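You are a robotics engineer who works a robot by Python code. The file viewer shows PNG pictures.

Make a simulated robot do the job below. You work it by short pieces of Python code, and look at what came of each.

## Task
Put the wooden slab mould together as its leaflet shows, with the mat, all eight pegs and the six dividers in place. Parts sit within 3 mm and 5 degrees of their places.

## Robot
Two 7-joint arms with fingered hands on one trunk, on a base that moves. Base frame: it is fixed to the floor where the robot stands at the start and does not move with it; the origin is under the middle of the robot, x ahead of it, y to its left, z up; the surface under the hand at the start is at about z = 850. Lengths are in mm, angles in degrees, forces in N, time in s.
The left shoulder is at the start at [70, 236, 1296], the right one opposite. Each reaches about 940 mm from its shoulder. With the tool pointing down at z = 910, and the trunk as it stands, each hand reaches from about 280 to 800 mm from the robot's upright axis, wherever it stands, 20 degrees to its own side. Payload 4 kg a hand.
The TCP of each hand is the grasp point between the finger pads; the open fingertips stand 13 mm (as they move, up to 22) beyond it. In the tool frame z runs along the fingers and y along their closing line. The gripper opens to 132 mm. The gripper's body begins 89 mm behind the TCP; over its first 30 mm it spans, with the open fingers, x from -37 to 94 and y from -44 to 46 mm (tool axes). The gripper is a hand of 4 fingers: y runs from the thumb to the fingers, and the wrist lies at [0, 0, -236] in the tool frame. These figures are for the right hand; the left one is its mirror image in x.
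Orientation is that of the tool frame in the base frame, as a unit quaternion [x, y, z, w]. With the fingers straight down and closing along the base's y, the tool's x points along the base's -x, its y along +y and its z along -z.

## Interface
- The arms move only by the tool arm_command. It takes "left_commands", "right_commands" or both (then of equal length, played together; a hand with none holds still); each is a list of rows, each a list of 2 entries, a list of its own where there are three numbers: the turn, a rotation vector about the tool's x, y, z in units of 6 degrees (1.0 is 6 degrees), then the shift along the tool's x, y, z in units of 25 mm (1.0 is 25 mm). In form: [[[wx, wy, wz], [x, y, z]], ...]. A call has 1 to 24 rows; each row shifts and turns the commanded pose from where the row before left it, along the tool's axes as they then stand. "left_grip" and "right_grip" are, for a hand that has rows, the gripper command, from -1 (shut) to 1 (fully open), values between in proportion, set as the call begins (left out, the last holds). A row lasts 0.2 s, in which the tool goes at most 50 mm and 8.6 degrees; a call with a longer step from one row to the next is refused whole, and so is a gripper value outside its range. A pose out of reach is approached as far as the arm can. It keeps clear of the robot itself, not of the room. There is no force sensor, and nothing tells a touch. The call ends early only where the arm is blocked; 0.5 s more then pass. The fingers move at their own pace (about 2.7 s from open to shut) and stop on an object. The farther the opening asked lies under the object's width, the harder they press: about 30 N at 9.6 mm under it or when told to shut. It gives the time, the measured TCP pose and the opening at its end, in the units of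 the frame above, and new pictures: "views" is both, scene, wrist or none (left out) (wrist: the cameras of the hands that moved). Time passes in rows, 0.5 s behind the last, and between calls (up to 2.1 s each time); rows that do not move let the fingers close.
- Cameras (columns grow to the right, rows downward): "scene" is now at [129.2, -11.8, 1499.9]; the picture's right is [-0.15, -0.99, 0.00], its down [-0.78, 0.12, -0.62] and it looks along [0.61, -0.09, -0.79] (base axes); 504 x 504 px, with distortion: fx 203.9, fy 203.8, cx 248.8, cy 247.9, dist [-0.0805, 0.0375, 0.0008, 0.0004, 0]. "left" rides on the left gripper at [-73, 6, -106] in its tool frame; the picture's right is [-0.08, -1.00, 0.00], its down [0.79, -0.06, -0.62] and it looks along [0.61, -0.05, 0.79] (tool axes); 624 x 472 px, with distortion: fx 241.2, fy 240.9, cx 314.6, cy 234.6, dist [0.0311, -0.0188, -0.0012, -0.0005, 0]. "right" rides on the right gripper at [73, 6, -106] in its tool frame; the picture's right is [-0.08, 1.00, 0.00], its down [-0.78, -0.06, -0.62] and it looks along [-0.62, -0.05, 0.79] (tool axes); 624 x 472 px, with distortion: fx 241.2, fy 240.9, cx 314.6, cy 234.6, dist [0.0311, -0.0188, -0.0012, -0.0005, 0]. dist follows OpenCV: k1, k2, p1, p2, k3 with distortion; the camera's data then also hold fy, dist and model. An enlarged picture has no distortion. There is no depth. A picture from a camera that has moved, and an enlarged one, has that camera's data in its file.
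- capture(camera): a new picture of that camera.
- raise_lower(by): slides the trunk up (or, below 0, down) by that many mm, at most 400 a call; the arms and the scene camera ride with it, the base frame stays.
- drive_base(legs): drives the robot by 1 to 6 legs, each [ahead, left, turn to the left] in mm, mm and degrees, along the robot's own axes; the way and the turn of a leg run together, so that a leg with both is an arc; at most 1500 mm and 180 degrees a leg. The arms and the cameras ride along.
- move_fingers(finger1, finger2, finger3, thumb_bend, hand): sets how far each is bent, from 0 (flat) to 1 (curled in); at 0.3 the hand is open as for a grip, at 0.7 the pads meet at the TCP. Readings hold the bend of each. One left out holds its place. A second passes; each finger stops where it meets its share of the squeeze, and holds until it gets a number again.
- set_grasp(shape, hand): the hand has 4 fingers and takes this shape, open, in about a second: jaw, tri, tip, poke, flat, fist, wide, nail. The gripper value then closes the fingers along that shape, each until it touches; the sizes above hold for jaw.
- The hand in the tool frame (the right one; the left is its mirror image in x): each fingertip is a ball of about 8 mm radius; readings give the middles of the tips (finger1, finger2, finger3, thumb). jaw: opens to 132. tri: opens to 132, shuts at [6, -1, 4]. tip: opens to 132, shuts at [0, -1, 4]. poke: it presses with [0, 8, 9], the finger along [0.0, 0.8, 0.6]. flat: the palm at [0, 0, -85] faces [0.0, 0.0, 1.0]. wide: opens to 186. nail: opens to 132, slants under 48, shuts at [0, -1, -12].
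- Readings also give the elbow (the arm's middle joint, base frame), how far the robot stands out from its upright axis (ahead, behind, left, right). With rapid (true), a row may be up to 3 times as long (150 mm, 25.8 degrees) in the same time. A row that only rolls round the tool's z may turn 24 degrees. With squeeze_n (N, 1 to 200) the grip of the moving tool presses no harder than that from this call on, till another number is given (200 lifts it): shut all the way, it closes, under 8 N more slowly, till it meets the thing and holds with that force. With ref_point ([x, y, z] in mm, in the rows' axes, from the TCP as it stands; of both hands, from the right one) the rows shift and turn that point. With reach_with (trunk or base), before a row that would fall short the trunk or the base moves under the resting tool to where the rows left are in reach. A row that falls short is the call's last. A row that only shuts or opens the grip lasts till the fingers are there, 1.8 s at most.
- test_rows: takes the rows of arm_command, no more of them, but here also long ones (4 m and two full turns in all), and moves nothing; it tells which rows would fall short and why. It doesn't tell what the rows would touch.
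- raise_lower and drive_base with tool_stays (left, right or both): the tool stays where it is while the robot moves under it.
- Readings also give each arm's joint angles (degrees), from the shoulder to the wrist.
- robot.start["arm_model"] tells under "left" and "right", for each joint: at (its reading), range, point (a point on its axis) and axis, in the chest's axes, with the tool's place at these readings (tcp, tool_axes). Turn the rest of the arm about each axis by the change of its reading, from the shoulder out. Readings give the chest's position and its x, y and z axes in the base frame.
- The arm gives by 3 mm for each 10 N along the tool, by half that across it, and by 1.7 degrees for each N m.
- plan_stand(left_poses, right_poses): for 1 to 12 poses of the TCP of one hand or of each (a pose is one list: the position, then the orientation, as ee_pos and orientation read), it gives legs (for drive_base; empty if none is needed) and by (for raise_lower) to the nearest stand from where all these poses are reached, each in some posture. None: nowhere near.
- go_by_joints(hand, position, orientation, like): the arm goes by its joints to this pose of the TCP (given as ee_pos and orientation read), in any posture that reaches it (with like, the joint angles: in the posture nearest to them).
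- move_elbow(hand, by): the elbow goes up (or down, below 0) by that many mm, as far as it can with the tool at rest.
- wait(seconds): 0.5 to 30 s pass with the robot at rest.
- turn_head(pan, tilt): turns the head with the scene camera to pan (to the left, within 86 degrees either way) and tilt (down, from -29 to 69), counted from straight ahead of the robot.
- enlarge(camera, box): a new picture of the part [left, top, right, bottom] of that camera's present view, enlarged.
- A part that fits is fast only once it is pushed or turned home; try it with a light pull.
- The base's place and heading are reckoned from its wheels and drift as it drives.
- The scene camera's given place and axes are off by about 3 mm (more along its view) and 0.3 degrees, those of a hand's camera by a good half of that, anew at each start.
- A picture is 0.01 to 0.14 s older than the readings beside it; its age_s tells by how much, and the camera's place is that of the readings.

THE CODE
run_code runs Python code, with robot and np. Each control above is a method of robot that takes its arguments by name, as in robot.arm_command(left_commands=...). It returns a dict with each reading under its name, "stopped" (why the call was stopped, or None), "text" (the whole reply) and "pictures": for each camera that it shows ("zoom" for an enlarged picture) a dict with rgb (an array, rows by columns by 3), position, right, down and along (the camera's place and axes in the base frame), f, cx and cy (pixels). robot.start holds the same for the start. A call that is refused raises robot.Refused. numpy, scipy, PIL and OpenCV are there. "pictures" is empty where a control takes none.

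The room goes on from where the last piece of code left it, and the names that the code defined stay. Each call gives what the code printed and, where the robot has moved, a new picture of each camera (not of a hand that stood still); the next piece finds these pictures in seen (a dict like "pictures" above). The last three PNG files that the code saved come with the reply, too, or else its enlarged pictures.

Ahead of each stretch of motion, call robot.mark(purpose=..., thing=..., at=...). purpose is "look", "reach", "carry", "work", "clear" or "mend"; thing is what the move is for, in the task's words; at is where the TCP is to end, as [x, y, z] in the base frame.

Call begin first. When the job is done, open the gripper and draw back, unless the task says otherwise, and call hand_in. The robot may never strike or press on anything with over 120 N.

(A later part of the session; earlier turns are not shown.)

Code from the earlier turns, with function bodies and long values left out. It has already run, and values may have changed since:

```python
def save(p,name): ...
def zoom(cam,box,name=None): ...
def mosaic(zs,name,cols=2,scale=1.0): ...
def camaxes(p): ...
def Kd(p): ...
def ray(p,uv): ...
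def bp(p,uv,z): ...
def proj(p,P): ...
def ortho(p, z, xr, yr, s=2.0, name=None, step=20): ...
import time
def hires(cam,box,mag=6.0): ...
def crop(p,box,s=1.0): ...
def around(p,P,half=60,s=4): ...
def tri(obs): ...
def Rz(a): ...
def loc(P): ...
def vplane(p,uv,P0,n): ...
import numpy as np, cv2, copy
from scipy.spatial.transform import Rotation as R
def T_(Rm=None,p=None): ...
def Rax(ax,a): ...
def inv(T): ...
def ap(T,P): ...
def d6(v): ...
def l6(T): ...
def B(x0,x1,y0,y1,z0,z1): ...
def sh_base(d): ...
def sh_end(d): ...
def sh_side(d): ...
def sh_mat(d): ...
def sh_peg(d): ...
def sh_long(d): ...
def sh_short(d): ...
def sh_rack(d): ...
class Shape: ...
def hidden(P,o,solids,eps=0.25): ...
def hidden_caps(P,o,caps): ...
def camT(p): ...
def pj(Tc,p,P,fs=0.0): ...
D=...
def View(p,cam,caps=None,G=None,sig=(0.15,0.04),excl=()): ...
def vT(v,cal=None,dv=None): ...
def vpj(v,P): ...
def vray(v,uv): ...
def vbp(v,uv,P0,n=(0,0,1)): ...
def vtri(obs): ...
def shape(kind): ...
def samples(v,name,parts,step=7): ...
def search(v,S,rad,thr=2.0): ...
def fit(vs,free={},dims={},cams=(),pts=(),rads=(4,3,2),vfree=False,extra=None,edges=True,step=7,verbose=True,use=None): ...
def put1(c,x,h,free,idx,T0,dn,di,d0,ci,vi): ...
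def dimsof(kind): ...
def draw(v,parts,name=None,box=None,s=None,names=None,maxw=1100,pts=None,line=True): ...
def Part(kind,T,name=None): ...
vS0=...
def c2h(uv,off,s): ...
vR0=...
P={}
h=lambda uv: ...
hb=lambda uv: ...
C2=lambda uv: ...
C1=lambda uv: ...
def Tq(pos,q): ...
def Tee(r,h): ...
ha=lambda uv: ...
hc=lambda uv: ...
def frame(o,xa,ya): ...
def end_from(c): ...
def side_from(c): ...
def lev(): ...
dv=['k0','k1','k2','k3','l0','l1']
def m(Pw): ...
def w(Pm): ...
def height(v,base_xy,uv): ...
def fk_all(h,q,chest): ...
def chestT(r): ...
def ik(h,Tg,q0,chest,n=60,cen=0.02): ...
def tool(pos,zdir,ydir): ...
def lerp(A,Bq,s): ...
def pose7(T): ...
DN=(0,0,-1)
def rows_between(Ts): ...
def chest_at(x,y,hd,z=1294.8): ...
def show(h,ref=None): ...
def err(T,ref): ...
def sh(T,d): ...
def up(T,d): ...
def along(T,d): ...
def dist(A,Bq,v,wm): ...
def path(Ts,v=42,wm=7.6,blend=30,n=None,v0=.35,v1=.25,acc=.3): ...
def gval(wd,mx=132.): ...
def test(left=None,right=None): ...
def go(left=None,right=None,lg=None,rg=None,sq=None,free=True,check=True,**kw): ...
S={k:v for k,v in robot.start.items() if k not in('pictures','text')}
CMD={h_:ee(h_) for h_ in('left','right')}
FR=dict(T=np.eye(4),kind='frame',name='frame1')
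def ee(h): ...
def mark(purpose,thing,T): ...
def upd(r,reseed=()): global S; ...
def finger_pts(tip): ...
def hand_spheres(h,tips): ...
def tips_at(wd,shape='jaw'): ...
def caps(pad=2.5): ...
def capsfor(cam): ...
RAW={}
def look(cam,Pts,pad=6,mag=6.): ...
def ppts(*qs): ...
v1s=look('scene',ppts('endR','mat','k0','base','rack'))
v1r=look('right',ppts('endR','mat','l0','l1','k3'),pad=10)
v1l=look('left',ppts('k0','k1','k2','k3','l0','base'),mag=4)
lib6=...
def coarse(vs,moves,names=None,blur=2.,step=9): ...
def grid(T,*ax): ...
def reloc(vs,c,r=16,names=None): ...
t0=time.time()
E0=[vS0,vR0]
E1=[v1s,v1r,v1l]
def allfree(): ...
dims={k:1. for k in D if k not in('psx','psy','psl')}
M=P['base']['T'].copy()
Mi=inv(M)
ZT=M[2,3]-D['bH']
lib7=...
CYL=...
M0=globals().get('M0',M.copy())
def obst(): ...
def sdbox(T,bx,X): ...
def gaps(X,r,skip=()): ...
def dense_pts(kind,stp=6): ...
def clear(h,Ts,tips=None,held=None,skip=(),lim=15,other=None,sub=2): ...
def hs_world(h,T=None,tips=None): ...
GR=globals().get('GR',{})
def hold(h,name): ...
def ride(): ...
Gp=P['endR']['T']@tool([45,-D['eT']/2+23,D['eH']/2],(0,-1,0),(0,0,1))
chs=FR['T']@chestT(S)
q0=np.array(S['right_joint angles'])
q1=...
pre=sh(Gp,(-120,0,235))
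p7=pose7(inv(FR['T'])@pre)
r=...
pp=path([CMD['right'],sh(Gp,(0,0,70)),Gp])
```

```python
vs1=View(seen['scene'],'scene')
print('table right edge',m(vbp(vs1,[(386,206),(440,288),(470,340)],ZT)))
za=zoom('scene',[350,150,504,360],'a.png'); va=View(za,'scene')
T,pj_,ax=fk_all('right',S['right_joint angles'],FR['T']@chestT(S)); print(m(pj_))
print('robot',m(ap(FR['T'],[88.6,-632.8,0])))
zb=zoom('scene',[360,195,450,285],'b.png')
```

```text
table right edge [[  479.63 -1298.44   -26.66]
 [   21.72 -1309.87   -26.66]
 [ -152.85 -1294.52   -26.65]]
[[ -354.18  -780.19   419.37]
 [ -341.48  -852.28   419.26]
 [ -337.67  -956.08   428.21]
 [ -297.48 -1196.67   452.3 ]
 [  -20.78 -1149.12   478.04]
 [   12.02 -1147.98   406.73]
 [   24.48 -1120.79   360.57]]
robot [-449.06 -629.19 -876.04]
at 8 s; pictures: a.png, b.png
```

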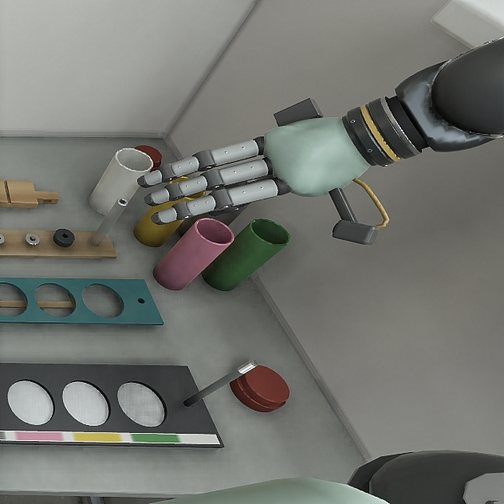

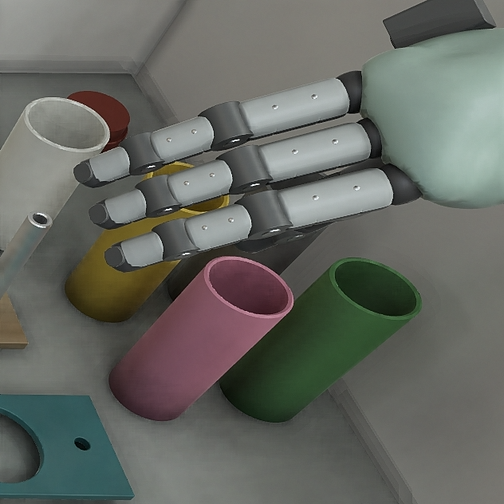

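```python
mark('mend','end wall',ee('right'))
r=upd(robot.turn_head(pan=-70,tilt=20)); vw=View(r['pictures']['scene'],'scene')
z=zoom('scene',[100,60,460,420]); save(crop(z,[0,0,504,504],2),'a.png')
q1=np.array([105,50,-110,80,-65,15,-55.]); 
for u in np.linspace(0,1,11):
    T,pj_,ax=fk_all('right',q0+(q1-q0)*u,chs); print(round(u,1),m(pj_[3:]).round(0).tolist(),m(T[:3,3]).round(0))
```

```text
0.0 [[-147.0, -1005.0, 664.0], [27.0, -805.0, 570.0], [73.0, -818.0, 508.0], [73.0, -818.0, 453.0]] [  73. -818.  271.]
0.1 [[-205.0, -1067.0, 656.0], [26.0, -915.0, 601.0], [72.0, -935.0, 541.0], [79.0, -932.0, 486.0]] [ 104. -920.  307.]
0.2 [[-254.0, -1119.0, 623.0], [8.0, -1018.0, 601.0], [52.0, -1040.0, 539.0], [65.0, -1032.0, 487.0]] [  108. -1006.   312.]
0.3 [[-285.0, -1158.0, 572.0], [-10.0, -1099.0, 568.0], [32.0, -1117.0, 504.0], [48.0, -1104.0, 453.0]] [  103. -1062.   286.]
0.4 [[-293.0, -1182.0, 512.0], [-13.0, -1148.0, 514.0], [26.0, -1158.0, 446.0], [44.0, -1139.0, 398.0]] [  104. -1078.   238.]
0.5 [[-277.0, -1190.0, 455.0], [4.0, -1161.0, 454.0], [40.0, -1160.0, 384.0], [58.0, -1136.0, 338.0]] [  116. -1057.   185.]
0.6 [[-240.0, -1182.0, 411.0], [39.0, -1139.0, 405.0], [72.0, -1129.0, 334.0], [87.0, -1100.0, 289.0]] [  137. -1007.   142.]
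0.7 [[-190.0, -1162.0, 390.0], [83.0, -1092.0, 378.0], [112.0, -1074.0, 307.0], [123.0, -1044.0, 263.0]] [ 161. -945.  116.]
0.8 [[-137.0, -1131.0, 394.0], [125.0, -1029.0, 379.0], [151.0, -1010.0, 307.0], [159.0, -981.0, 261.0]] [ 187. -887.  108.]
0.9 [[-91.0, -1093.0, 423.0], [159.0, -963.0, 403.0], [183.0, -949.0, 330.0], [191.0, -926.0, 281.0]] [ 215. -849.  118.]
1.0 [[-61.0, -1051.0, 474.0], [179.0, -904.0, 448.0], [207.0, -900.0, 375.0], [217.0, -886.0, 323.0]] [ 251. -840.  151.]
at 9 s; pictures: scene, a.png
```

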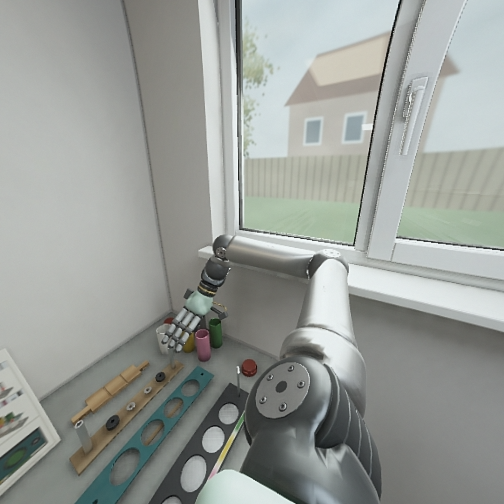

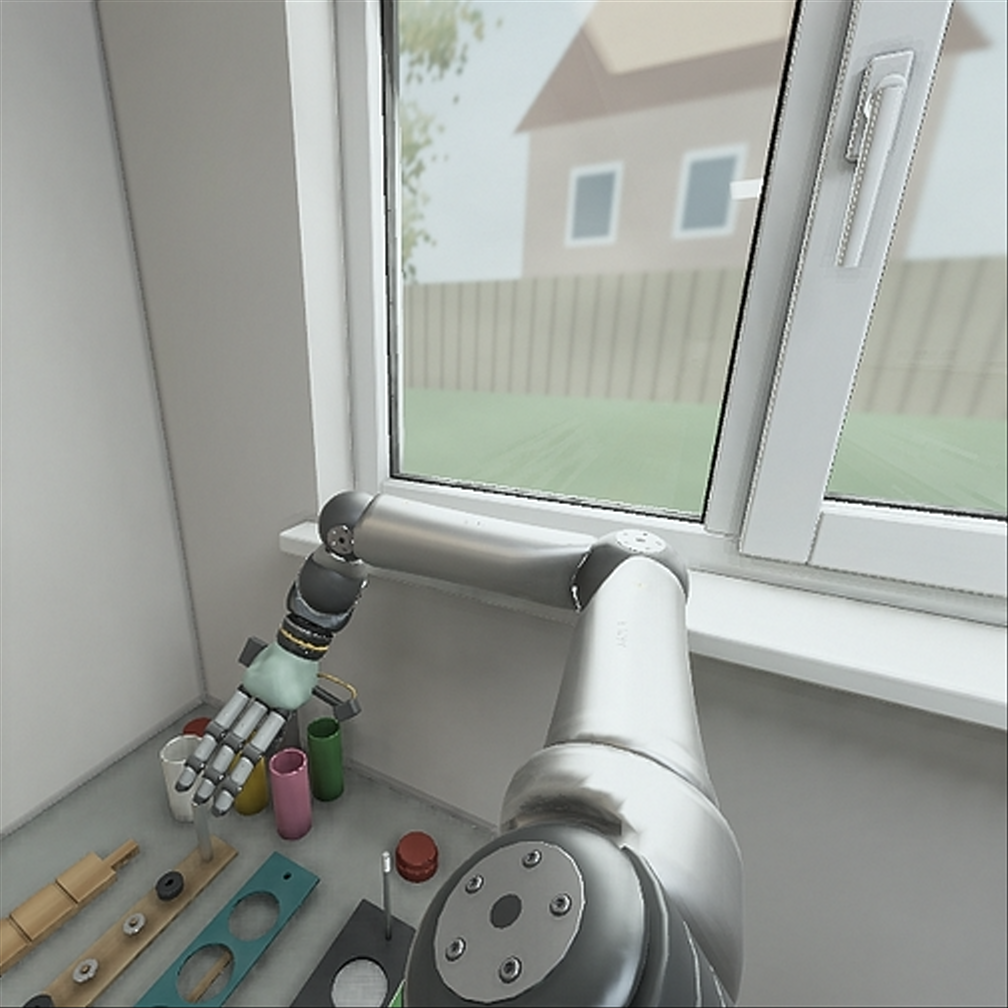

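```python
vz=View(crop(z,[0,0,504,504],2),'scene')
# the two head poses give little baseline, so use the wall plane and the sill's far end
print(vT(vz)[:3,3],vT(va)[:3,3])
for yy in (-1300,-1270,-1250,-1230):
    print(yy,m(vbp(vz,[(279,533),(690,627),(1005,697),(282,552),(692,655)],w([0,yy,0]),M[:3,1])).round(0).tolist())
print('wall junction',m(vbp(vz,[(313,521),(207,697),(205,710),(495,830)],w([0,-1300,0]),M[:3,1])).round(0).tolist())
zc=zoom('scene',[300,235,384,319]); zd=zoom('scene',[180,220,264,304]); mosaic([zc,zd],'a.png')
# elbow path for the planned rows, by my own arm model (least joint motion)
def armsim(h,Ts,q=None,cen=0.0):
    q=np.array(S[h+'_joint angles'] if q is None else q);c=FR['T']@chestT(S);o=[]
    T0,_,_=fk_all(h,S[h+'_joint angles'],c);off=ee(h)[:3,3]-T0[:3,3]
    for T in Ts:
        Q=T.copy();Q[:3,3]-=off;q,ep,er,el=ik(h,Q,q,c,15,cen);o.append(np.r_[q,ep,m(el)])
    return np.array(o)
pp=path([CMD['right'],sh(Gp,(-70,0,170)),sh(Gp,(0,0,80))],blend=60)
print(armsim('right',pp).round(0)); print(test(right=pp)); clear('right',pp,lim=80);
```

```text
[ 172.16 -716.77 1546.98] [ 215.81 -640.61 1499.13]
-1300 [[242.0, -1300.0, 371.0], [-348.0, -1300.0, 370.0], [-594.0, -1300.0, 372.0], [240.0, -1300.0, 339.0], [-355.0, -1300.0, 337.0]]
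-1270 [[213.0, -1270.0, 386.0], [-348.0, -1270.0, 385.0], [-582.0, -1270.0, 387.0], [210.0, -1270.0, 356.0], [-354.0, -1270.0, 354.0]]
-1250 [[193.0, -1250.0, 396.0], [-348.0, -1250.0, 396.0], [-574.0, -1250.0, 397.0], [190.0, -1250.0, 367.0], [-354.0, -1250.0, 366.0]]
-1230 [[173.0, -1230.0, 406.0], [-348.0, -1230.0, 406.0], [-566.0, -1230.0, 407.0], [170.0, -1230.0, 378.0], [-354.0, -1230.0, 377.0]]
wall junction [[171.0, -1300.0, 403.0], [486.0, -1300.0, -31.0], [500.0, -1300.0, -68.0], [-143.0, -1300.0, -36.0]]
[[   55.    97.   -48.   102.   -73.    29.     7.     0.  -285. -1196.   447.]
 [   50.    93.   -41.    99.   -79.    26.     2.     0.  -263. -1192.   434.]
 [   82.    87.   -69.    95.   -84.    23.    -5.     6.  -233. -1184.   423.]
 [  110.    82.  -100.    93.   -84.    23.   -10.     1.  -208. -1174.   440.]
 [  113.    77.  -106.    90.   -84.    23.   -15.     0.  -184. -1162.   453.]
 [  114.    72.  -108.    87.   -84.    23.   -21.     0.  -161. -1148.   464.]
 [  114.    67.  -110.    84.   -84.    23.   -26.     0.  -139. -1131.   473.]
 [  113.    63.  -112.    81.   -84.    22.   -32.     0.  -118. -1113.   481.]
 [  113.    58.  -113.    78.   -84.    22.   -37.     0.   -99. -1094.   488.]
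 [  112.    53.  -115.    75.   -84.    21.   -43.     0.   -82. -1073.   493.]
 [  111.    49.  -116.    71.   -84.    20.   -48.     0.   -66. -1052.   496.]
 [  108.    44.  -115.    65.   -83.    18.   -56.     0.   -45. -1023.   488.]
 [  102.    38.  -114.    54.   -82.    17.   -63.     0.   -25.  -991.   467.]
 [   97.    32.  -113.    41.   -81.    18.   -69.     0.   -10.  -958.   443.]
 [   93.    26.  -115.    27.   -81.    23.   -75.     0.     1.  -919.   423.]
 [   91.    20.  -124.    18.   -79.    32.   -77.     0.     5.  -889.   408.]]
True
right gaps: hand-strip 64.0@15 of 15
at 9 s; pictures: scene, a.png
```

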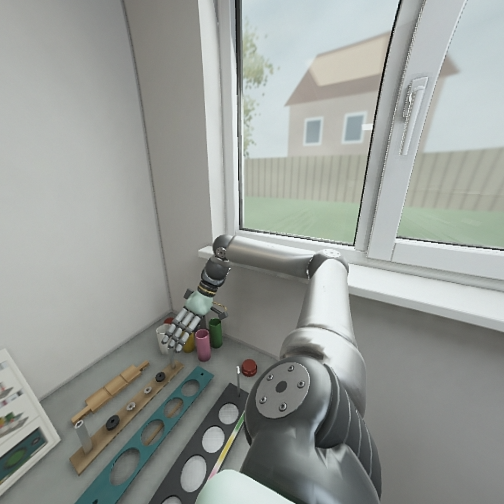

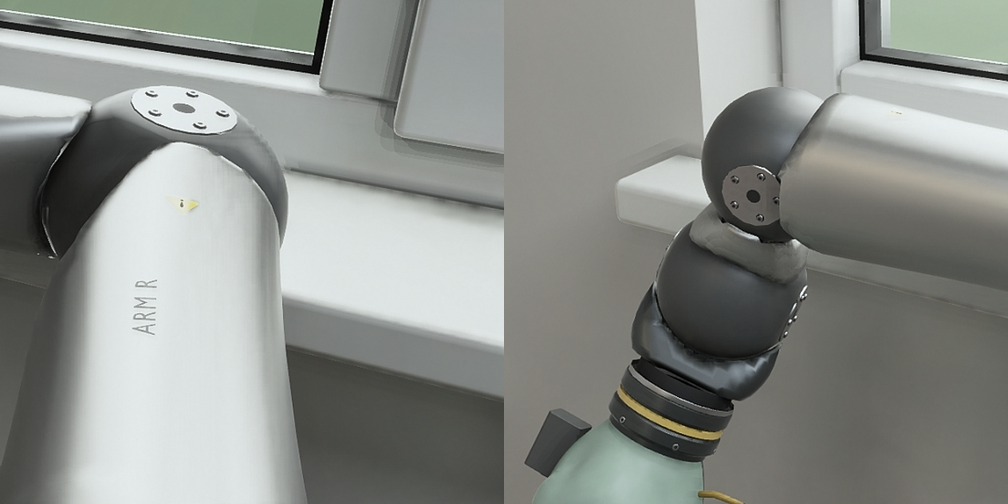

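```python
mark('mend','end wall',sh(ee('right'),(60,110,0)))
r=upd(robot.drive_base(legs=[[25,100,5]]),('left','right')); print(r['robot x, y, heading'])
r=upd(robot.turn_head(pan=-15,tilt=52),('left','right')); show('right'); show('left')
FR=dict(T=FR['T'].copy(),kind='frame',name='frame2')
v2s=look('scene',ppts('endR','mat','k0','base')); v2r=look('right',ppts('endR'),pad=14)
reloc([(v2s,P)],w([0,-500,0]),8,names=['base','mat','endR']+dv)
fit([(v2s,P),(v2r,P)],[(FR,[3,3,.5,.03,.03,.3])],rads=(5,3,2),vfree=True)
CMD={h_:ee(h_) for h_ in('left','right')}
draw(v2r,P,'a.png',names=['endR'],maxw=800)
pp=path([CMD['right'],sh(Gp,(-70,0,170)),sh(Gp,(0,0,70)),Gp],blend=60)
print(armsim('right',pp)[::3].round(0)); print(test(right=pp)); clear('right',pp,tips_at(84),lim=80);
```

```text
STOPPED: stopped in leg 1: the robot was blocked; the commanded pose is now the measured one
[86.4, -629.2, -0.1]
right M-pos [   69.6 -1024.    206.6] w 131.9 q [57, 100, -52, 104, -70, 30, 10] elbow [ -295. -1198.   453.]
left M-pos [ -97.1 -413.2  229.6] w 131.6 q [122, 39, -100, 133, -80, 25, -86] elbow [-205. -156.  571.]
frame [-2.74  7.65 -0.71  0.02 -0.03  0.24]
edges 2608 median |r| 0.22 px
  frame2 moved [ 0.08 -1.16  0.05 -0.04  0.02 -0.04] sd [0.62 0.45 0.27 0.02 0.02 0.02]
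a.png box 64 95 scale 1.071
[[   54.    97.   -48.   102.   -74.    29.     7.     0.  -282. -1189.   449.]
 [  113.    81.  -104.    92.   -84.    24.   -11.     1.  -201. -1166.   445.]
 [  114.    66.  -112.    82.   -84.    23.   -29.     0.  -129. -1118.   478.]
 [  112.    51.  -116.    72.   -84.    20.   -47.     0.   -71. -1056.   496.]
 [   97.    34.  -113.    43.   -81.    18.   -68.     0.   -11.  -962.   446.]
 [   85.    19.  -136.    18.   -66.    42.   -67.     0.     4.  -879.   368.]]
True
right gaps: hand-table 2.4@16, hand-endR 12.4@16, hand-strip 25.9@16, hand-tubeD 53.4@16 of 16
at 13 s; pictures: scene, right, left, a.png
```

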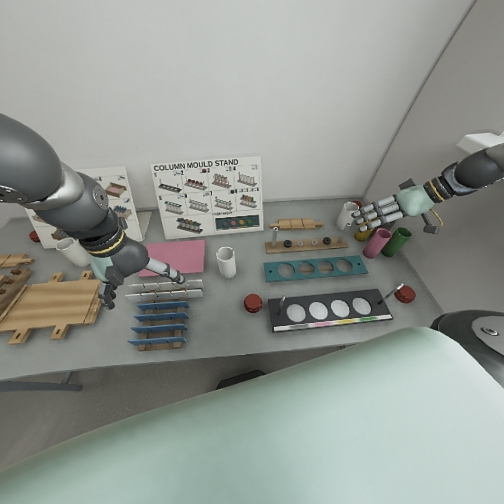

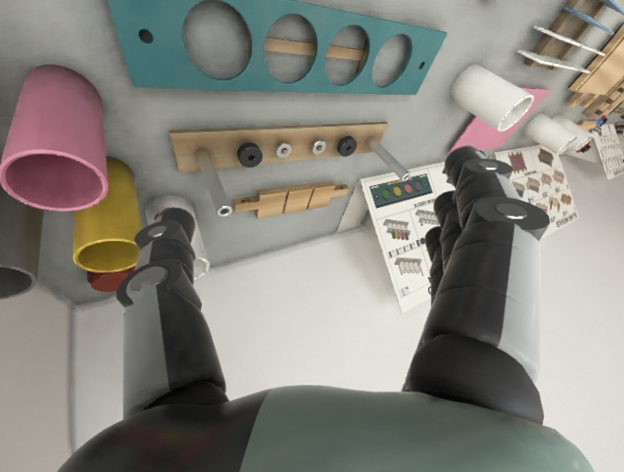

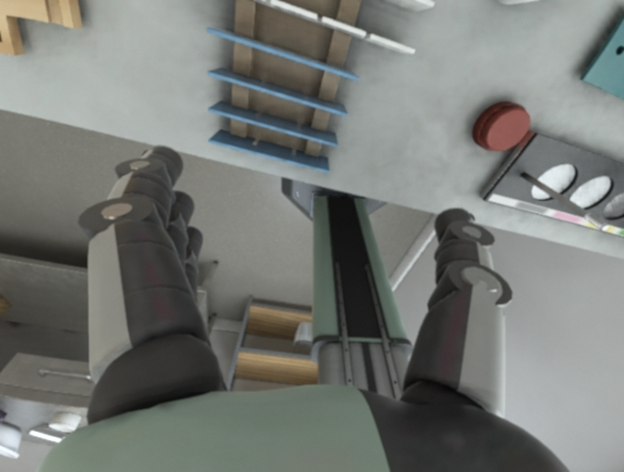

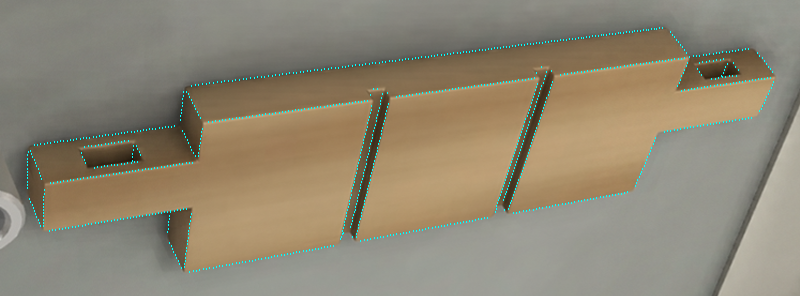

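```python
mark('mend','end wall',up(ee('right'),45))
r=upd(robot.raise_lower(by=45),('left','right')); show('right'); print(r['chest position'])
if not r['stopped']:
    mark('mend','end wall',sh(ee('right'),(60,110,0)))
    r=upd(robot.drive_base(legs=[[20,100,5]]),('left','right')); print(r['robot x, y, heading']); show('right')
```

```text
right M-pos [   72.2 -1023.6   251.7] w 131.9 q [56, 100, -51, 104, -70, 30, 10] elbow [ -297. -1194.   502.]
[92.4, -629.1, 1339.3]
[109.0, -524.7, 4.9]
right M-pos [ 101.9 -870.9  253.5] w 131.9 q [56, 100, -51, 104, -70, 31, 10] elbow [ -250. -1075.   501.]
at 16 s; pictures: scene, right, left
```

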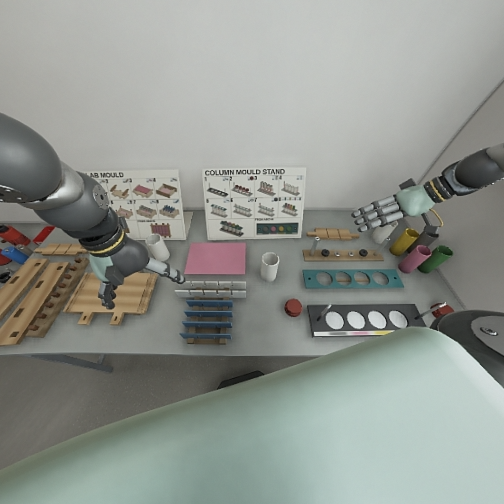

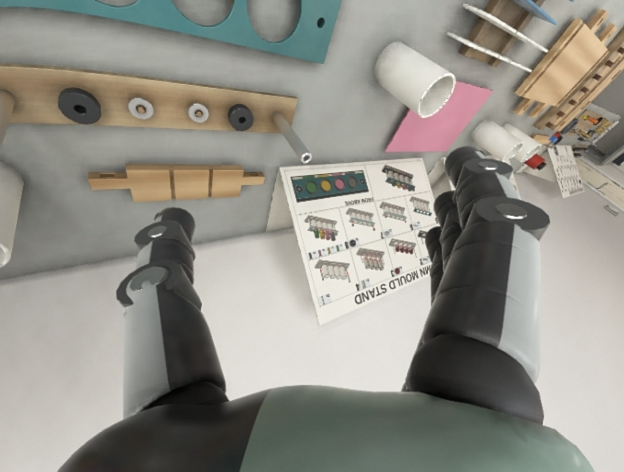

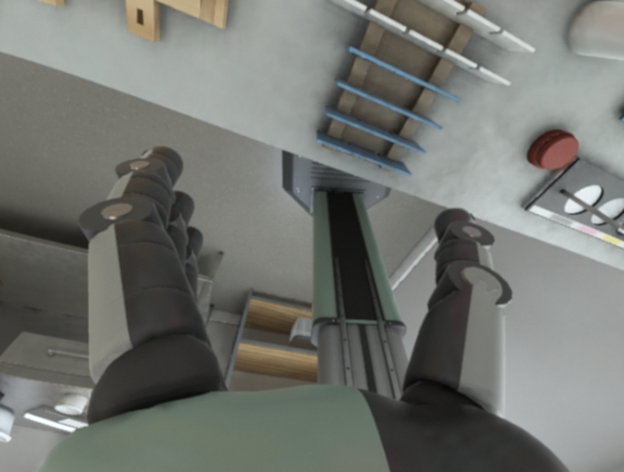

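```python
FR=dict(T=FR['T'].copy(),kind='frame',name='frame3')
v3s=look('scene',ppts('endR','mat','k0','base')); v3r=look('right',ppts('endR'),pad=14)
reloc([(v3s,P)],w([0,-500,0]),10,names=['base','mat','endR']+dv)
fit([(v3s,P),(v3r,P)],[(FR,[3,3,.5,.03,.03,.3])],rads=(5,3,2),vfree=True)
_obst=obst
def obst():
    o=_obst(); o['sill']=(M0,np.array([[-1500,180,-1400,-1228,370,408.]])); o['wallR']=(M0,np.array([[-1500,600,-1500,-1298,-900,2000.]])); return o
def armclear(h,Ts,q=None,lim=120):
    A=armsim(h,Ts,q);c=FR['T']@chestT(S);best={}
    for i,a in enumerate(A):
        T,p,_=fk_all(h,a[:7],c);X=np.vstack([p[j]+(p[j+1]-p[j])*np.linspace(0,1,6)[:,None] for j in (2,3,4)])
        for k,v in gaps(X,60,list(P)).items():
            if v<best.get(k,(1e9,))[0]: best[k]=(v,i)
    print(h,'arm gaps:',[(k,int(v),i) for k,(v,i) in best.items() if v<lim],'end q',A[-1,:7].round(0),'miss %.1f'%A[:,7].max())
mark('reach','end wall',Gp)
r=upd(robot.raise_lower(by=-80),('left','right')); show('right'); print(r['chest position'])
pp=path([CMD['right'],sh(Gp,(0,0,75)),Gp],blend=40)
print(len(pp),test(right=pp)); clear('right',pp,lim=80); armclear('right',pp)
```

```text
frame [-3.99  5.24 -0.66 -0.02 -0.01  0.41]
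edges 2588 median |r| 0.25 px
  frame3 moved [ 0.07 -0.92 -0.5  -0.04  0.   -0.04] sd [0.59 0.48 0.27 0.02 0.02 0.02]
right M-pos [ 102.8 -873.2  173.1] w 131.9 q [56, 100, -51, 104, -70, 31, 10] elbow [ -248. -1077.   425.]
[107.6, -526.8, 1260.1]
14 True
right gaps: hand-strip 5.2@12, hand-table 9.4@13, hand-endR 35.0@13, hand-tubeD 53.4@13, hand-rod1 79.9@6 of 13
right arm gaps: [('wall', 115, 13), ('sill', 99, 0)] end q [  86.   33. -140.   17.  -66.   48.  -76.] miss 8.3
at 17 s; pictures: scene, right, left, 154_zoom.png, 155_zoom.png, 156_zoom.png
```

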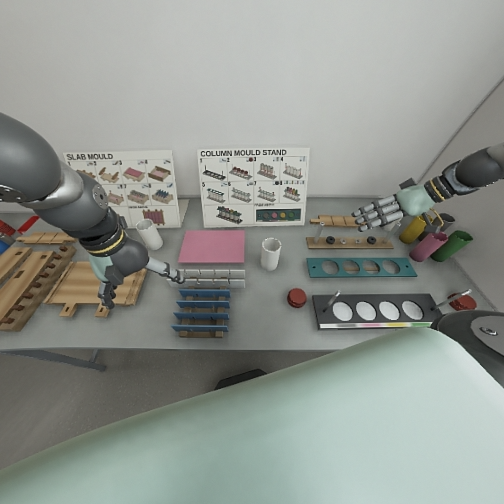

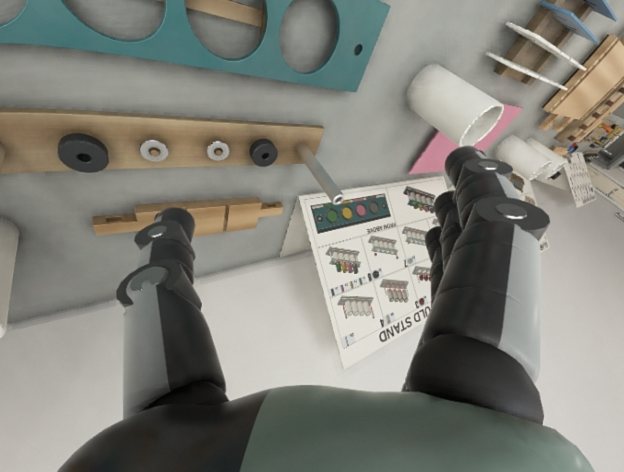

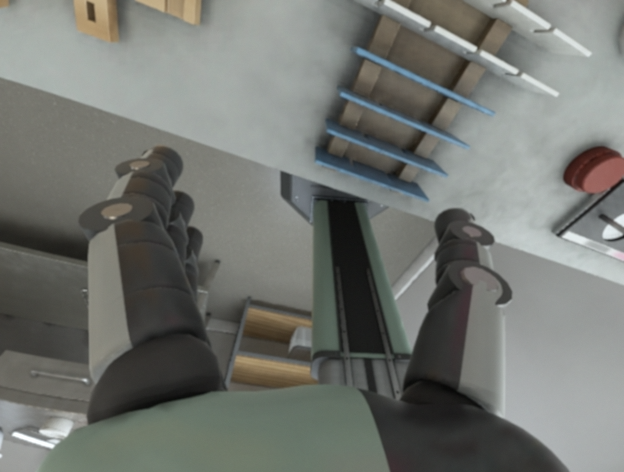

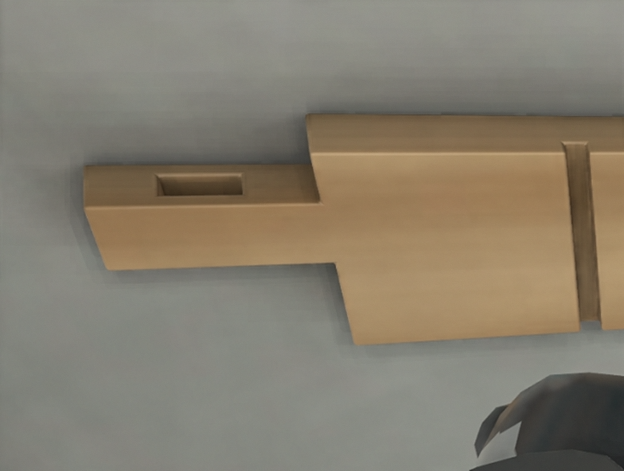

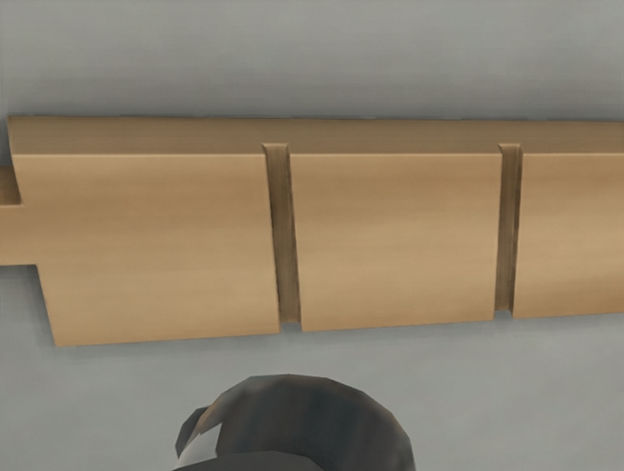

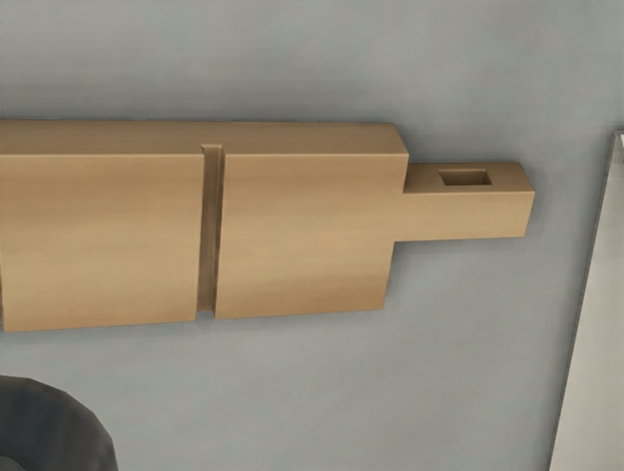

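```python
pp=path([CMD['right'],sh(Gp,(0,0,85)),up(Gp,35)],blend=40)
mark('reach','end wall',Gp)
go(right=pp,rg=gval(80)); print(S['right_fingertips'],S['right_bend'],S['chest position'])
v4r=look('right',ppts('endR'),pad=10,mag=3); v4s=look('scene',np.vstack([ppts('endR'),hs_world('right')[:64,:3]]))
fit([(v4r,P),(v4s,P)],[(P['endR'],[2,.5,2,.01,.5,.01])],rads=(8,4,2),use=['endR'],vfree=True)
draw(v4r,P,'a.png',names=['endR'],maxw=900,pts=hs_world('right')[[5,11,15,53,59,63],:3]); save(v4s['p'],'b.png')
```

```text
right M-pos [ 300.5 -930.4   31. ] w 80.6 q [94, 36, -142, 25, -67, 46, -75] elbow [   9. -842.  379.] | off (M axes) [ 1.98  2.48 -0.36 -0.16  0.22  0.33]
[[22.9, 48.1, 4.9], [-0.4, 47.8, 4.4], [-22.8, 47.5, 4.8], [0.2, -50.0, 3.9]] [0.46, 0.46, 0.46, 0.46] [109.2, -525.7, 1260.0]
edges 656 median |r| 0.24 px
  endR moved [-0.75 -0.03 -1.47  0.    0.02  0.  ] sd [0.17 0.17 0.19 0.01 0.04 0.01]
a.png box 128 13 scale 0.989
at 22 s; pictures: scene, right, a.png, b.png
```

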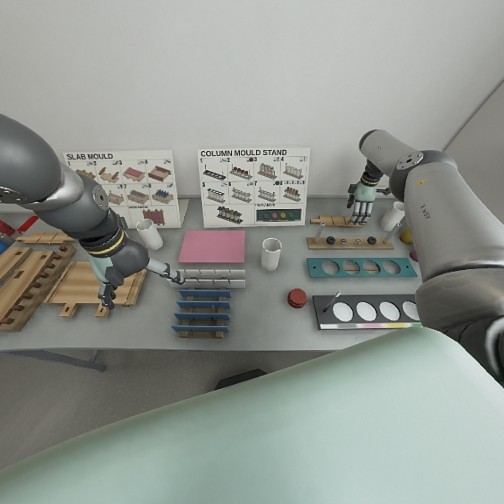

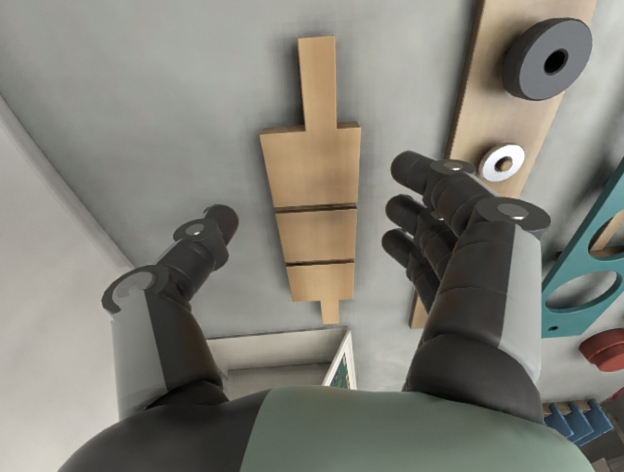

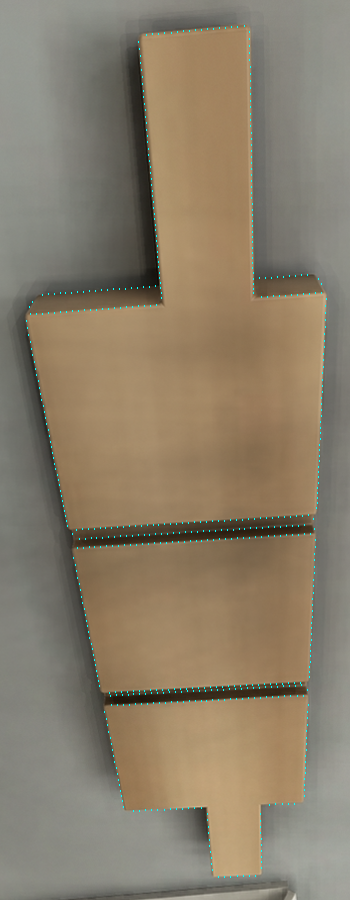

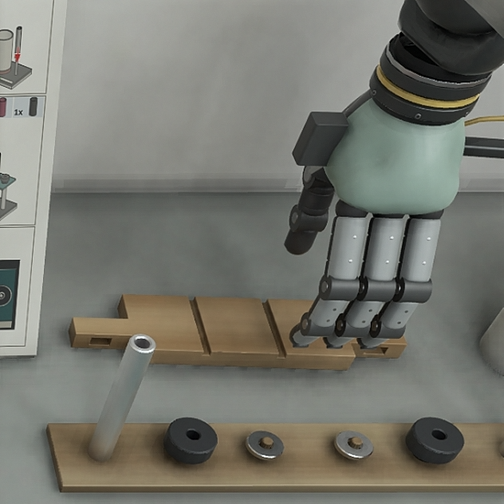

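```python
vr=RAW['right']; TRn=ee('right')
print('f',ap(inv(TRn),vbp(vr,[(455,165),(513,211)],ap(TRn,[33,0,0]),TRn[:3,0])),'t',ap(inv(TRn),vbp(vr,[(196,229),(134,286)],ap(TRn,[10.5,0,0]),TRn[:3,0])))
TZ=([8,74,101],[4.7,5,-13])
D['eT']=14.2
def grasp_end(nm,hand): return P[nm]['T']@tool([45 if hand=='right' else -45,-D['eT']/2+14.4,D['eH']/2+1],(0,-1,0),(0,0,1))
Gp=grasp_end('endR','right'); print(m(Gp[:3,3]),m(P['endR']['T'][:3,3]))
pp=path([CMD['right'],Gp],v=20); print(len(pp))
go(right=pp)
```

```text
f [[ 33.    57.88 -11.99]
 [ 33.    58.93 -45.33]] t [[ 10.5  -54.1  -12.35]
 [ 10.5  -63.53 -45.71]]
[ 299.05 -932.21  -12.17] [ 331.5  -888.68  -19.47]
5
right M-pos [ 297.2 -934.1  -10.6] w 80.2 q [88, 36, -141, 23, -62, 45, -72] elbow [   9. -842.  352.] | off (M axes) [-1.82 -1.94  1.57 -0.06 -0.02 -0.34]
at 24 s; pictures: scene, right
```

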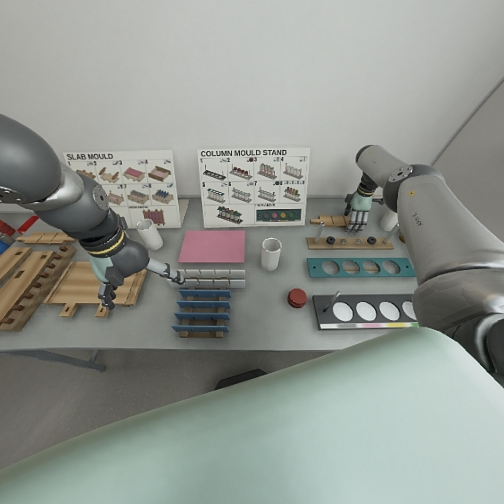

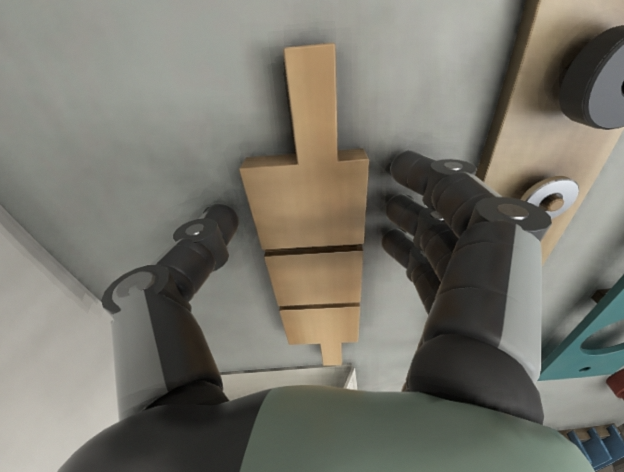

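```python
lib8=r'''
def cmdpose(h,K=6):
    """the commanded pose as the robot holds it, from test_rows (nothing moves)"""
    rng=np.random.default_rng(1);A=[];Bq=[];tips=np.array(S[h+'_fingertips'])
    for k in range(K):
        d=rng.uniform(-1,1,3)*(3 if k<K-2 else 400)
        r=robot.test_rows(**{h+'_commands':[[[0.,0.,0.],[float(v) for v in d/25]]]})
        key=[q for q in r if 'fingertips' in q][0];A.append(tips+d);Bq.append(r[key])
    A=np.vstack(A);Bq=np.vstack(Bq);a,b=A.mean(0),Bq.mean(0);Rm=R.align_vectors(Bq-b,A-a)[0].as_matrix()
    return FR['T']@T_(Rm,b-Rm@a)
def finger_pts(tip):
    y,z=tip;mcp=np.array([30,-93.]);l1,l2,l3=53.,33.,21.;d=np.array([y,z])-mcp;L=np.linalg.norm(d);best=None
    bs=np.radians(np.arange(0,110,.5));k=1.15
    ey=-l2*np.sin(bs)-l3*np.sin(bs*(1+k));ez=l1+l2*np.cos(bs)+l3*np.cos(bs*(1+k));i=np.argmin(np.abs(np.hypot(ey,ez)-L))
    a=np.arctan2(d[0],d[1])-np.arctan2(ey[i],ez[i]);b=bs[i];u=lambda t:np.array([np.sin(t),np.cos(t)])
    pip=mcp+l1*u(a);dip=pip+l2*u(a-b);return mcp,pip,dip,np.array([y,z])
'''
open('lib8.py','w').write(lib8); exec(lib8)
for y in (74,48,30,8): print(y,np.round(finger_pts((y,5))[1:3],1).tolist())
t0=time.time(); Tc=cmdpose('right'); print(time.time()-t0,'meas-cmd',err(ee('right'),Tc),'cmd-aim',err(Tc,Gp))
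v5r=look('right',ppts('endR'),pad=10,mag=3); q=Part('end',P['endR']['T'])
fit([(v5r,{'e':q})],[(q,[2,2,2,.5,.5,.5])],rads=(8,4,2))
print('tips in wall frame',ap(inv(q['T'])@ee('right'),S['right_fingertips']))
draw(v5r,{'e':q},'a.png',maxw=500);
```

```text
74 [[51.7, -44.6], [65.2, -14.5]]
48 [[55.7, -46.7], [57.5, -13.7]]
30 [[48.7, -43.4], [44.0, -10.8]]
8 [[34.6, -40.2], [23.5, -9.1]]
0.9236166477203369 meas-cmd [ 2.03 -1.37  1.34  0.01  0.12 -0.11] cmd-aim [-3.85 -0.57  0.23 -0.07 -0.14 -0.23]
edges 548 median |r| 0.34 px
  end moved [ 0.95  0.08  0.19  0.06 -0.   -0.06] sd [0.03 0.07 0.03 0.11 0.02 0.03]
tips in wall frame [[ 68.7    4.06  80.13]
 [ 45.4    4.51  79.7 ]
 [ 23.     4.06  79.27]
 [ 46.56   4.93 -18.1 ]]
a.png box 94 -3 scale 0.496
at 24 s; pictures: scene, a.png
```

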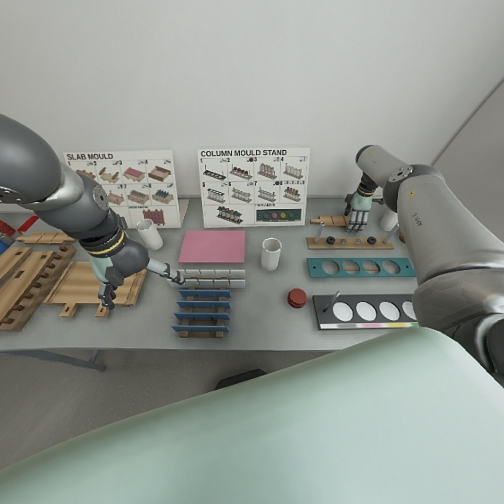

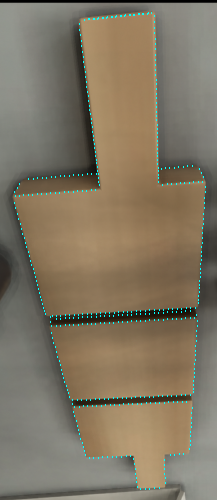

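```python
P['endR']['T']=q['T'].copy()
G2=sh(CMD['right'],(1.2,0,-2.2))
go(right=[G2,G2,G2,G2,G2],rg=-1.0,free=False); print(S['right_fingertips'],S['right_bend'])
v6r=look('right',ppts('endR'),pad=10,mag=3)
fit([(v6r,{'e':P['endR']})],[(P['endR'],[2,2,2,2,2,2])],rads=(8,4,2))
print('tips in wall frame',ap(inv(P['endR']['T'])@ee('right'),S['right_fingertips']))
draw(v6r,{'e':P['endR']},'a.png',maxw=600);
```

```text
right M-pos [ 297.4 -932.5   -9.9] w 59.1 q [88, 35, -142, 22, -61, 47, -71] elbow [  11. -840.  350.] | off (M axes) [-1.    1.66  2.9  -0.01  0.16 -0.  ]
[[22.8, 36.4, 5.2], [0.3, 36.3, 4.5], [-22.8, 36.8, 4.8], [0.0, -39.3, 4.0]] [0.52, 0.52, 0.52, 0.52]
edges 461 median |r| 0.45 px
  endR moved [-0.82  0.41  0.32  0.03 -0.21  0.19] sd [0.08 0.1  0.04 0.13 0.02 0.05]
tips in wall frame [[68.07  3.95 67.75]
 [45.58  4.67 67.6 ]
 [22.47  4.39 68.05]
 [45.44  4.86 -8.  ]]
a.png box 94 17 scale 0.583
at 25 s; pictures: scene, right, a.png
```

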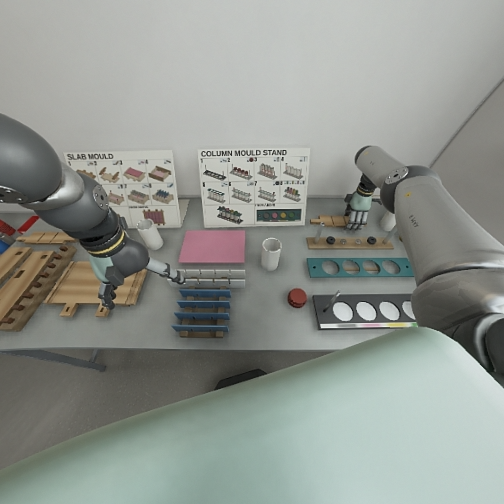

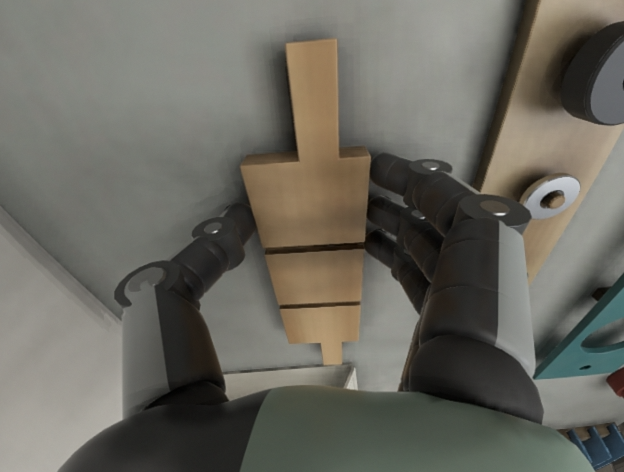

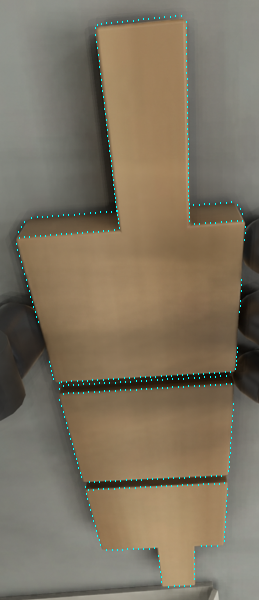

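```python
hold('right','endR')
def robT(): 
    x,y,a=S['robot x, y, heading']; return FR['T']@T_(Rz(a),[x,y,0])
carry=robT()@tool([450,-170,1085],DN,(0,1,0))
c0=CMD['right']
pp=path([c0,sh(c0,(-5,0,70)),sh(c0,(-70,10,160)),carry],blend=40); print(len(pp),test(right=pp))
clear('right',pp,held='endR',lim=60,other=hs_world('left')); armclear('right',pp)
mark('carry','end wall',carry)
go(right=pp,free=False); ride()
v7r=look('right',ppts('endR'),pad=10,mag=3)
fit([(v7r,{'e':P['endR']})],[(P['endR'],[2,2,2,2,2,2])],rads=(10,6,3,2))
print('tips in wall frame',ap(inv(P['endR']['T'])@ee('right'),S['right_fingertips'])); hold('right','endR')
draw(v7r,{'e':P['endR']},'a.png',maxw=600);
```

```text
17 True
right gaps: part-table 11.3@0, hand-table 14.4@0, part-leaf2 20.7@0, hand-strip 30.0@0, part-rod1 47.2@4, hand-tubeD 54.7@0, part-strip 57.4@0 of 16
right arm gaps: [('wall', 113, 0)] end q [ 140.   32. -128.  120.  -63.   31.   82.] miss 0.0
right M-pos [  28.7 -565.6  208.4] w 53.0 q [132, 36, -117, 120, -73, 28, 81] elbow [ -52. -855.  572.] | off (M axes) [-2.14  1.28 -1.1   0.11  0.03  0.14]
edges 227 median |r| 0.63 px
  endR moved [1.22 2.11 1.64 0.26 0.51 1.82] sd [0.14 0.15 0.04 0.21 0.04 0.1 ]
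tips in wall frame [[66.27  1.4  64.28]
 [43.86  1.23 63.94]
 [20.66  2.1  64.98]
 [44.16  2.44 -5.37]]
a.png box 86 -12 scale 0.574
at 29 s; pictures: scene, right, a.png
```

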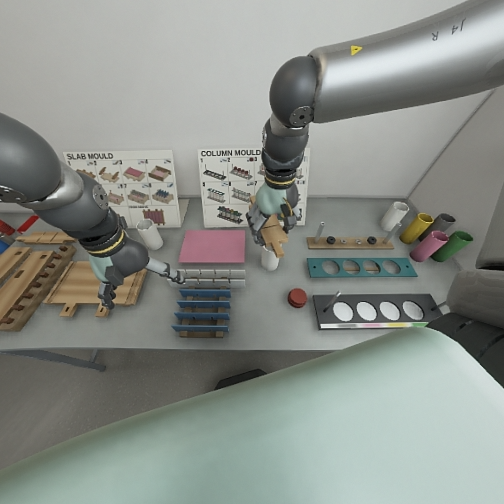

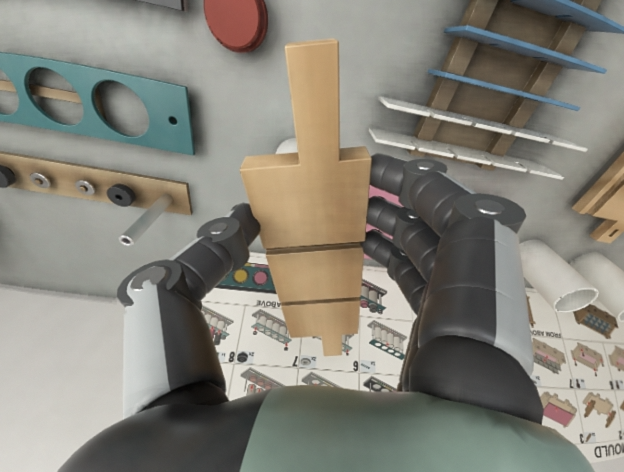

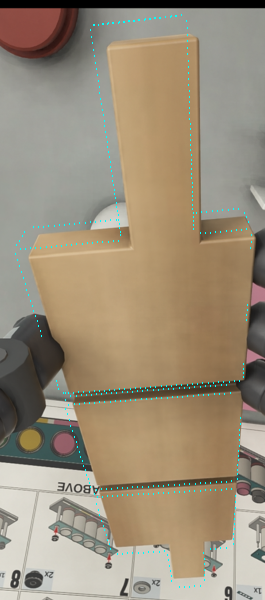

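```python
v7s=look('scene',ppts('endR'),pad=15)
hd=lambda uv:c2h(uv,(86,-12),0.574)
pts=[(v7r,P['endR'],lambda d:[(d['etx'],d['eT']/2,d['et0']),(d['etx'],d['eT']/2,d['et1']),(d['eW'],d['eT']/2,0),(d['eW'],d['eT']/2,d['eH']),(-d['eW'],d['eT']/2,0),(-d['eW'],d['eT']/2,d['eH']),(-d['etx'],d['eT']/2,d['et0']),(-d['etx'],d['eT']/2,d['et1'])],hd([(108,48),(199,42),(29,256),(255,237),(113,546),(232,541),(171,579),(202,577)]),2)]
fit([],[(P['endR'],[10,10,10,10,10,10])],pts=pts,edges=False)
fit([(v7r,{'e':P['endR']}),(v7s,{'e':P['endR']})],[(P['endR'],[2,2,2,2,2,2])],rads=(4,3,2))
print('tips in wall frame',ap(inv(P['endR']['T'])@ee('right'),S['right_fingertips'])); hold('right','endR'); print(GR['endR'][1], S['right_fingertips'])
mosaic([draw(v7r,{'e':P['endR']},maxw=700),draw(v7s,{'e':P['endR']},maxw=700)],'a.png')
```

```text
points rms 1.27
  endR moved [-3.54 -4.39  0.94  0.34 -0.74  0.51] sd [0.14 0.44 0.17 0.6  0.09 0.18]
edges 618 median |r| 0.38 px
  endR moved [0.13 0.35 0.24 0.41 0.35 0.13] sd [0.03 0.07 0.03 0.11 0.02 0.03]
tips in wall frame [[70.18  5.49 62.55]
 [47.76  5.57 62.36]
 [24.58  6.71 63.55]
 [47.61  5.86 -6.96]]
[[  1.    -0.04   0.   -47.47]
 [ -0.     0.02   1.   -28.39]
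 [ -0.04  -1.     0.02  11.  ]
 [  0.     0.     0.     1.  ]] [[22.7, 34.0, 3.8], [0.3, 33.9, 4.7], [-22.9, 35.2, 4.6], [-0.2, -35.4, 2.9]]
at 29 s; pictures: a.png
```

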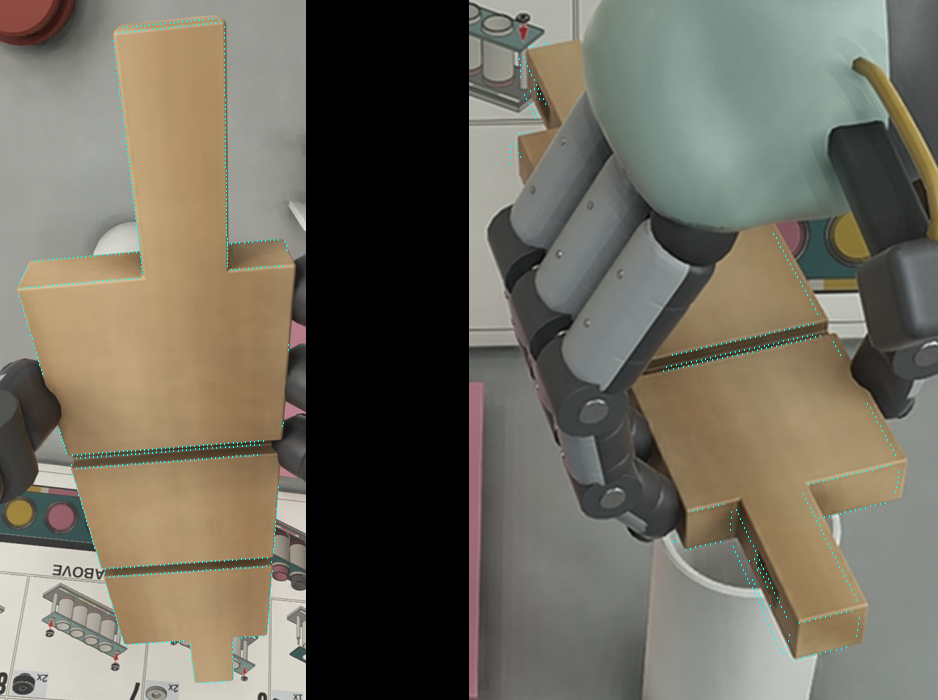

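```python
def take_end(Tw,hand,off=17): return Tw@tool([-off if hand=='left' else off,-1,D['eH']-9.5],(0,0,-1),(0,-1,0))
def pair_clear(pl,pr,tl=None,tr=None,held=None):
    n=max(len(pl),len(pr));pl=pl+[pl[-1]]*(n-len(pl));pr=pr+[pr[-1]]*(n-len(pr));o=[];o2=[]
    for A,Bq in zip(pl,pr):
        a=hs_world('left',A,tl);b=hs_world('right',Bq,tr)
        o.append((np.linalg.norm(a[:,None,:3]-b[None,:,:3],axis=2)-a[:,3:]-b[None,:,3]).min())
        if held:
            hh,Tg=GR[held];c=b if hh=='left' else a;o2.append((sdbox((A if hh=='left' else Bq)@Tg,shape(P[held]['kind']).boxes,c[:,:3])-c[:,3]).min())
    print('hand-hand',np.round(o).astype(int).tolist()); 
    if held: print('free hand-part',np.round(o2).astype(int).tolist())
give=robT()@tool([400,-15,1040],(0,1,-1),(0,1,1)); Tw=give@GR['endR'][1]; take=take_end(Tw,'left')
print(m(give[:3,3]),m(take[:3,3]))
pr=path([CMD['right'],give],v=30,wm=6)
pl=path([CMD['left'],along(take,(0,0,-75)),take],v=30,wm=6,blend=30,n=len(pr)+4); print(len(pl),len(pr))
pair_clear(pl,pr,tips_at(50),None,'endR'); pair_clear(pl[:7],pr[:7],None,None,'endR')
print(test(left=pl,right=pr)); clear('right',pr,held='endR',lim=80); clear('left',pl,skip=('endR',),lim=80); armclear('left',pl); armclear('right',pr)
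```

```text
[ -58.18 -430.61  164.35] [  -2.74 -390.02  169.34]
14 10
hand-hand [191, 176, 152, 127, 104, 82, 61, 45, 39, 35, 26, 24, 23, 23]
free hand-part [222, 203, 176, 150, 127, 104, 82, 67, 59, 50, 30, 19, 18, 18]
hand-hand [173, 152, 124, 96, 73, 52, 35]
free hand-part [196, 174, 146, 119, 96, 78, 66]
True
right gaps: all > 80 of 9
left gaps: hand-l0 77.3@13, hand-k3 77.4@13, hand-l1 78.9@13 of 13
left arm gaps: [] end q [  75.   48.  -69.  118.  -59.   12. -105.] miss 0.0
right arm gaps: [] end q [ 103.   54. -105.  133.  -37.   11.   83.] miss 0.0
at 29 s; pictures: scene
```

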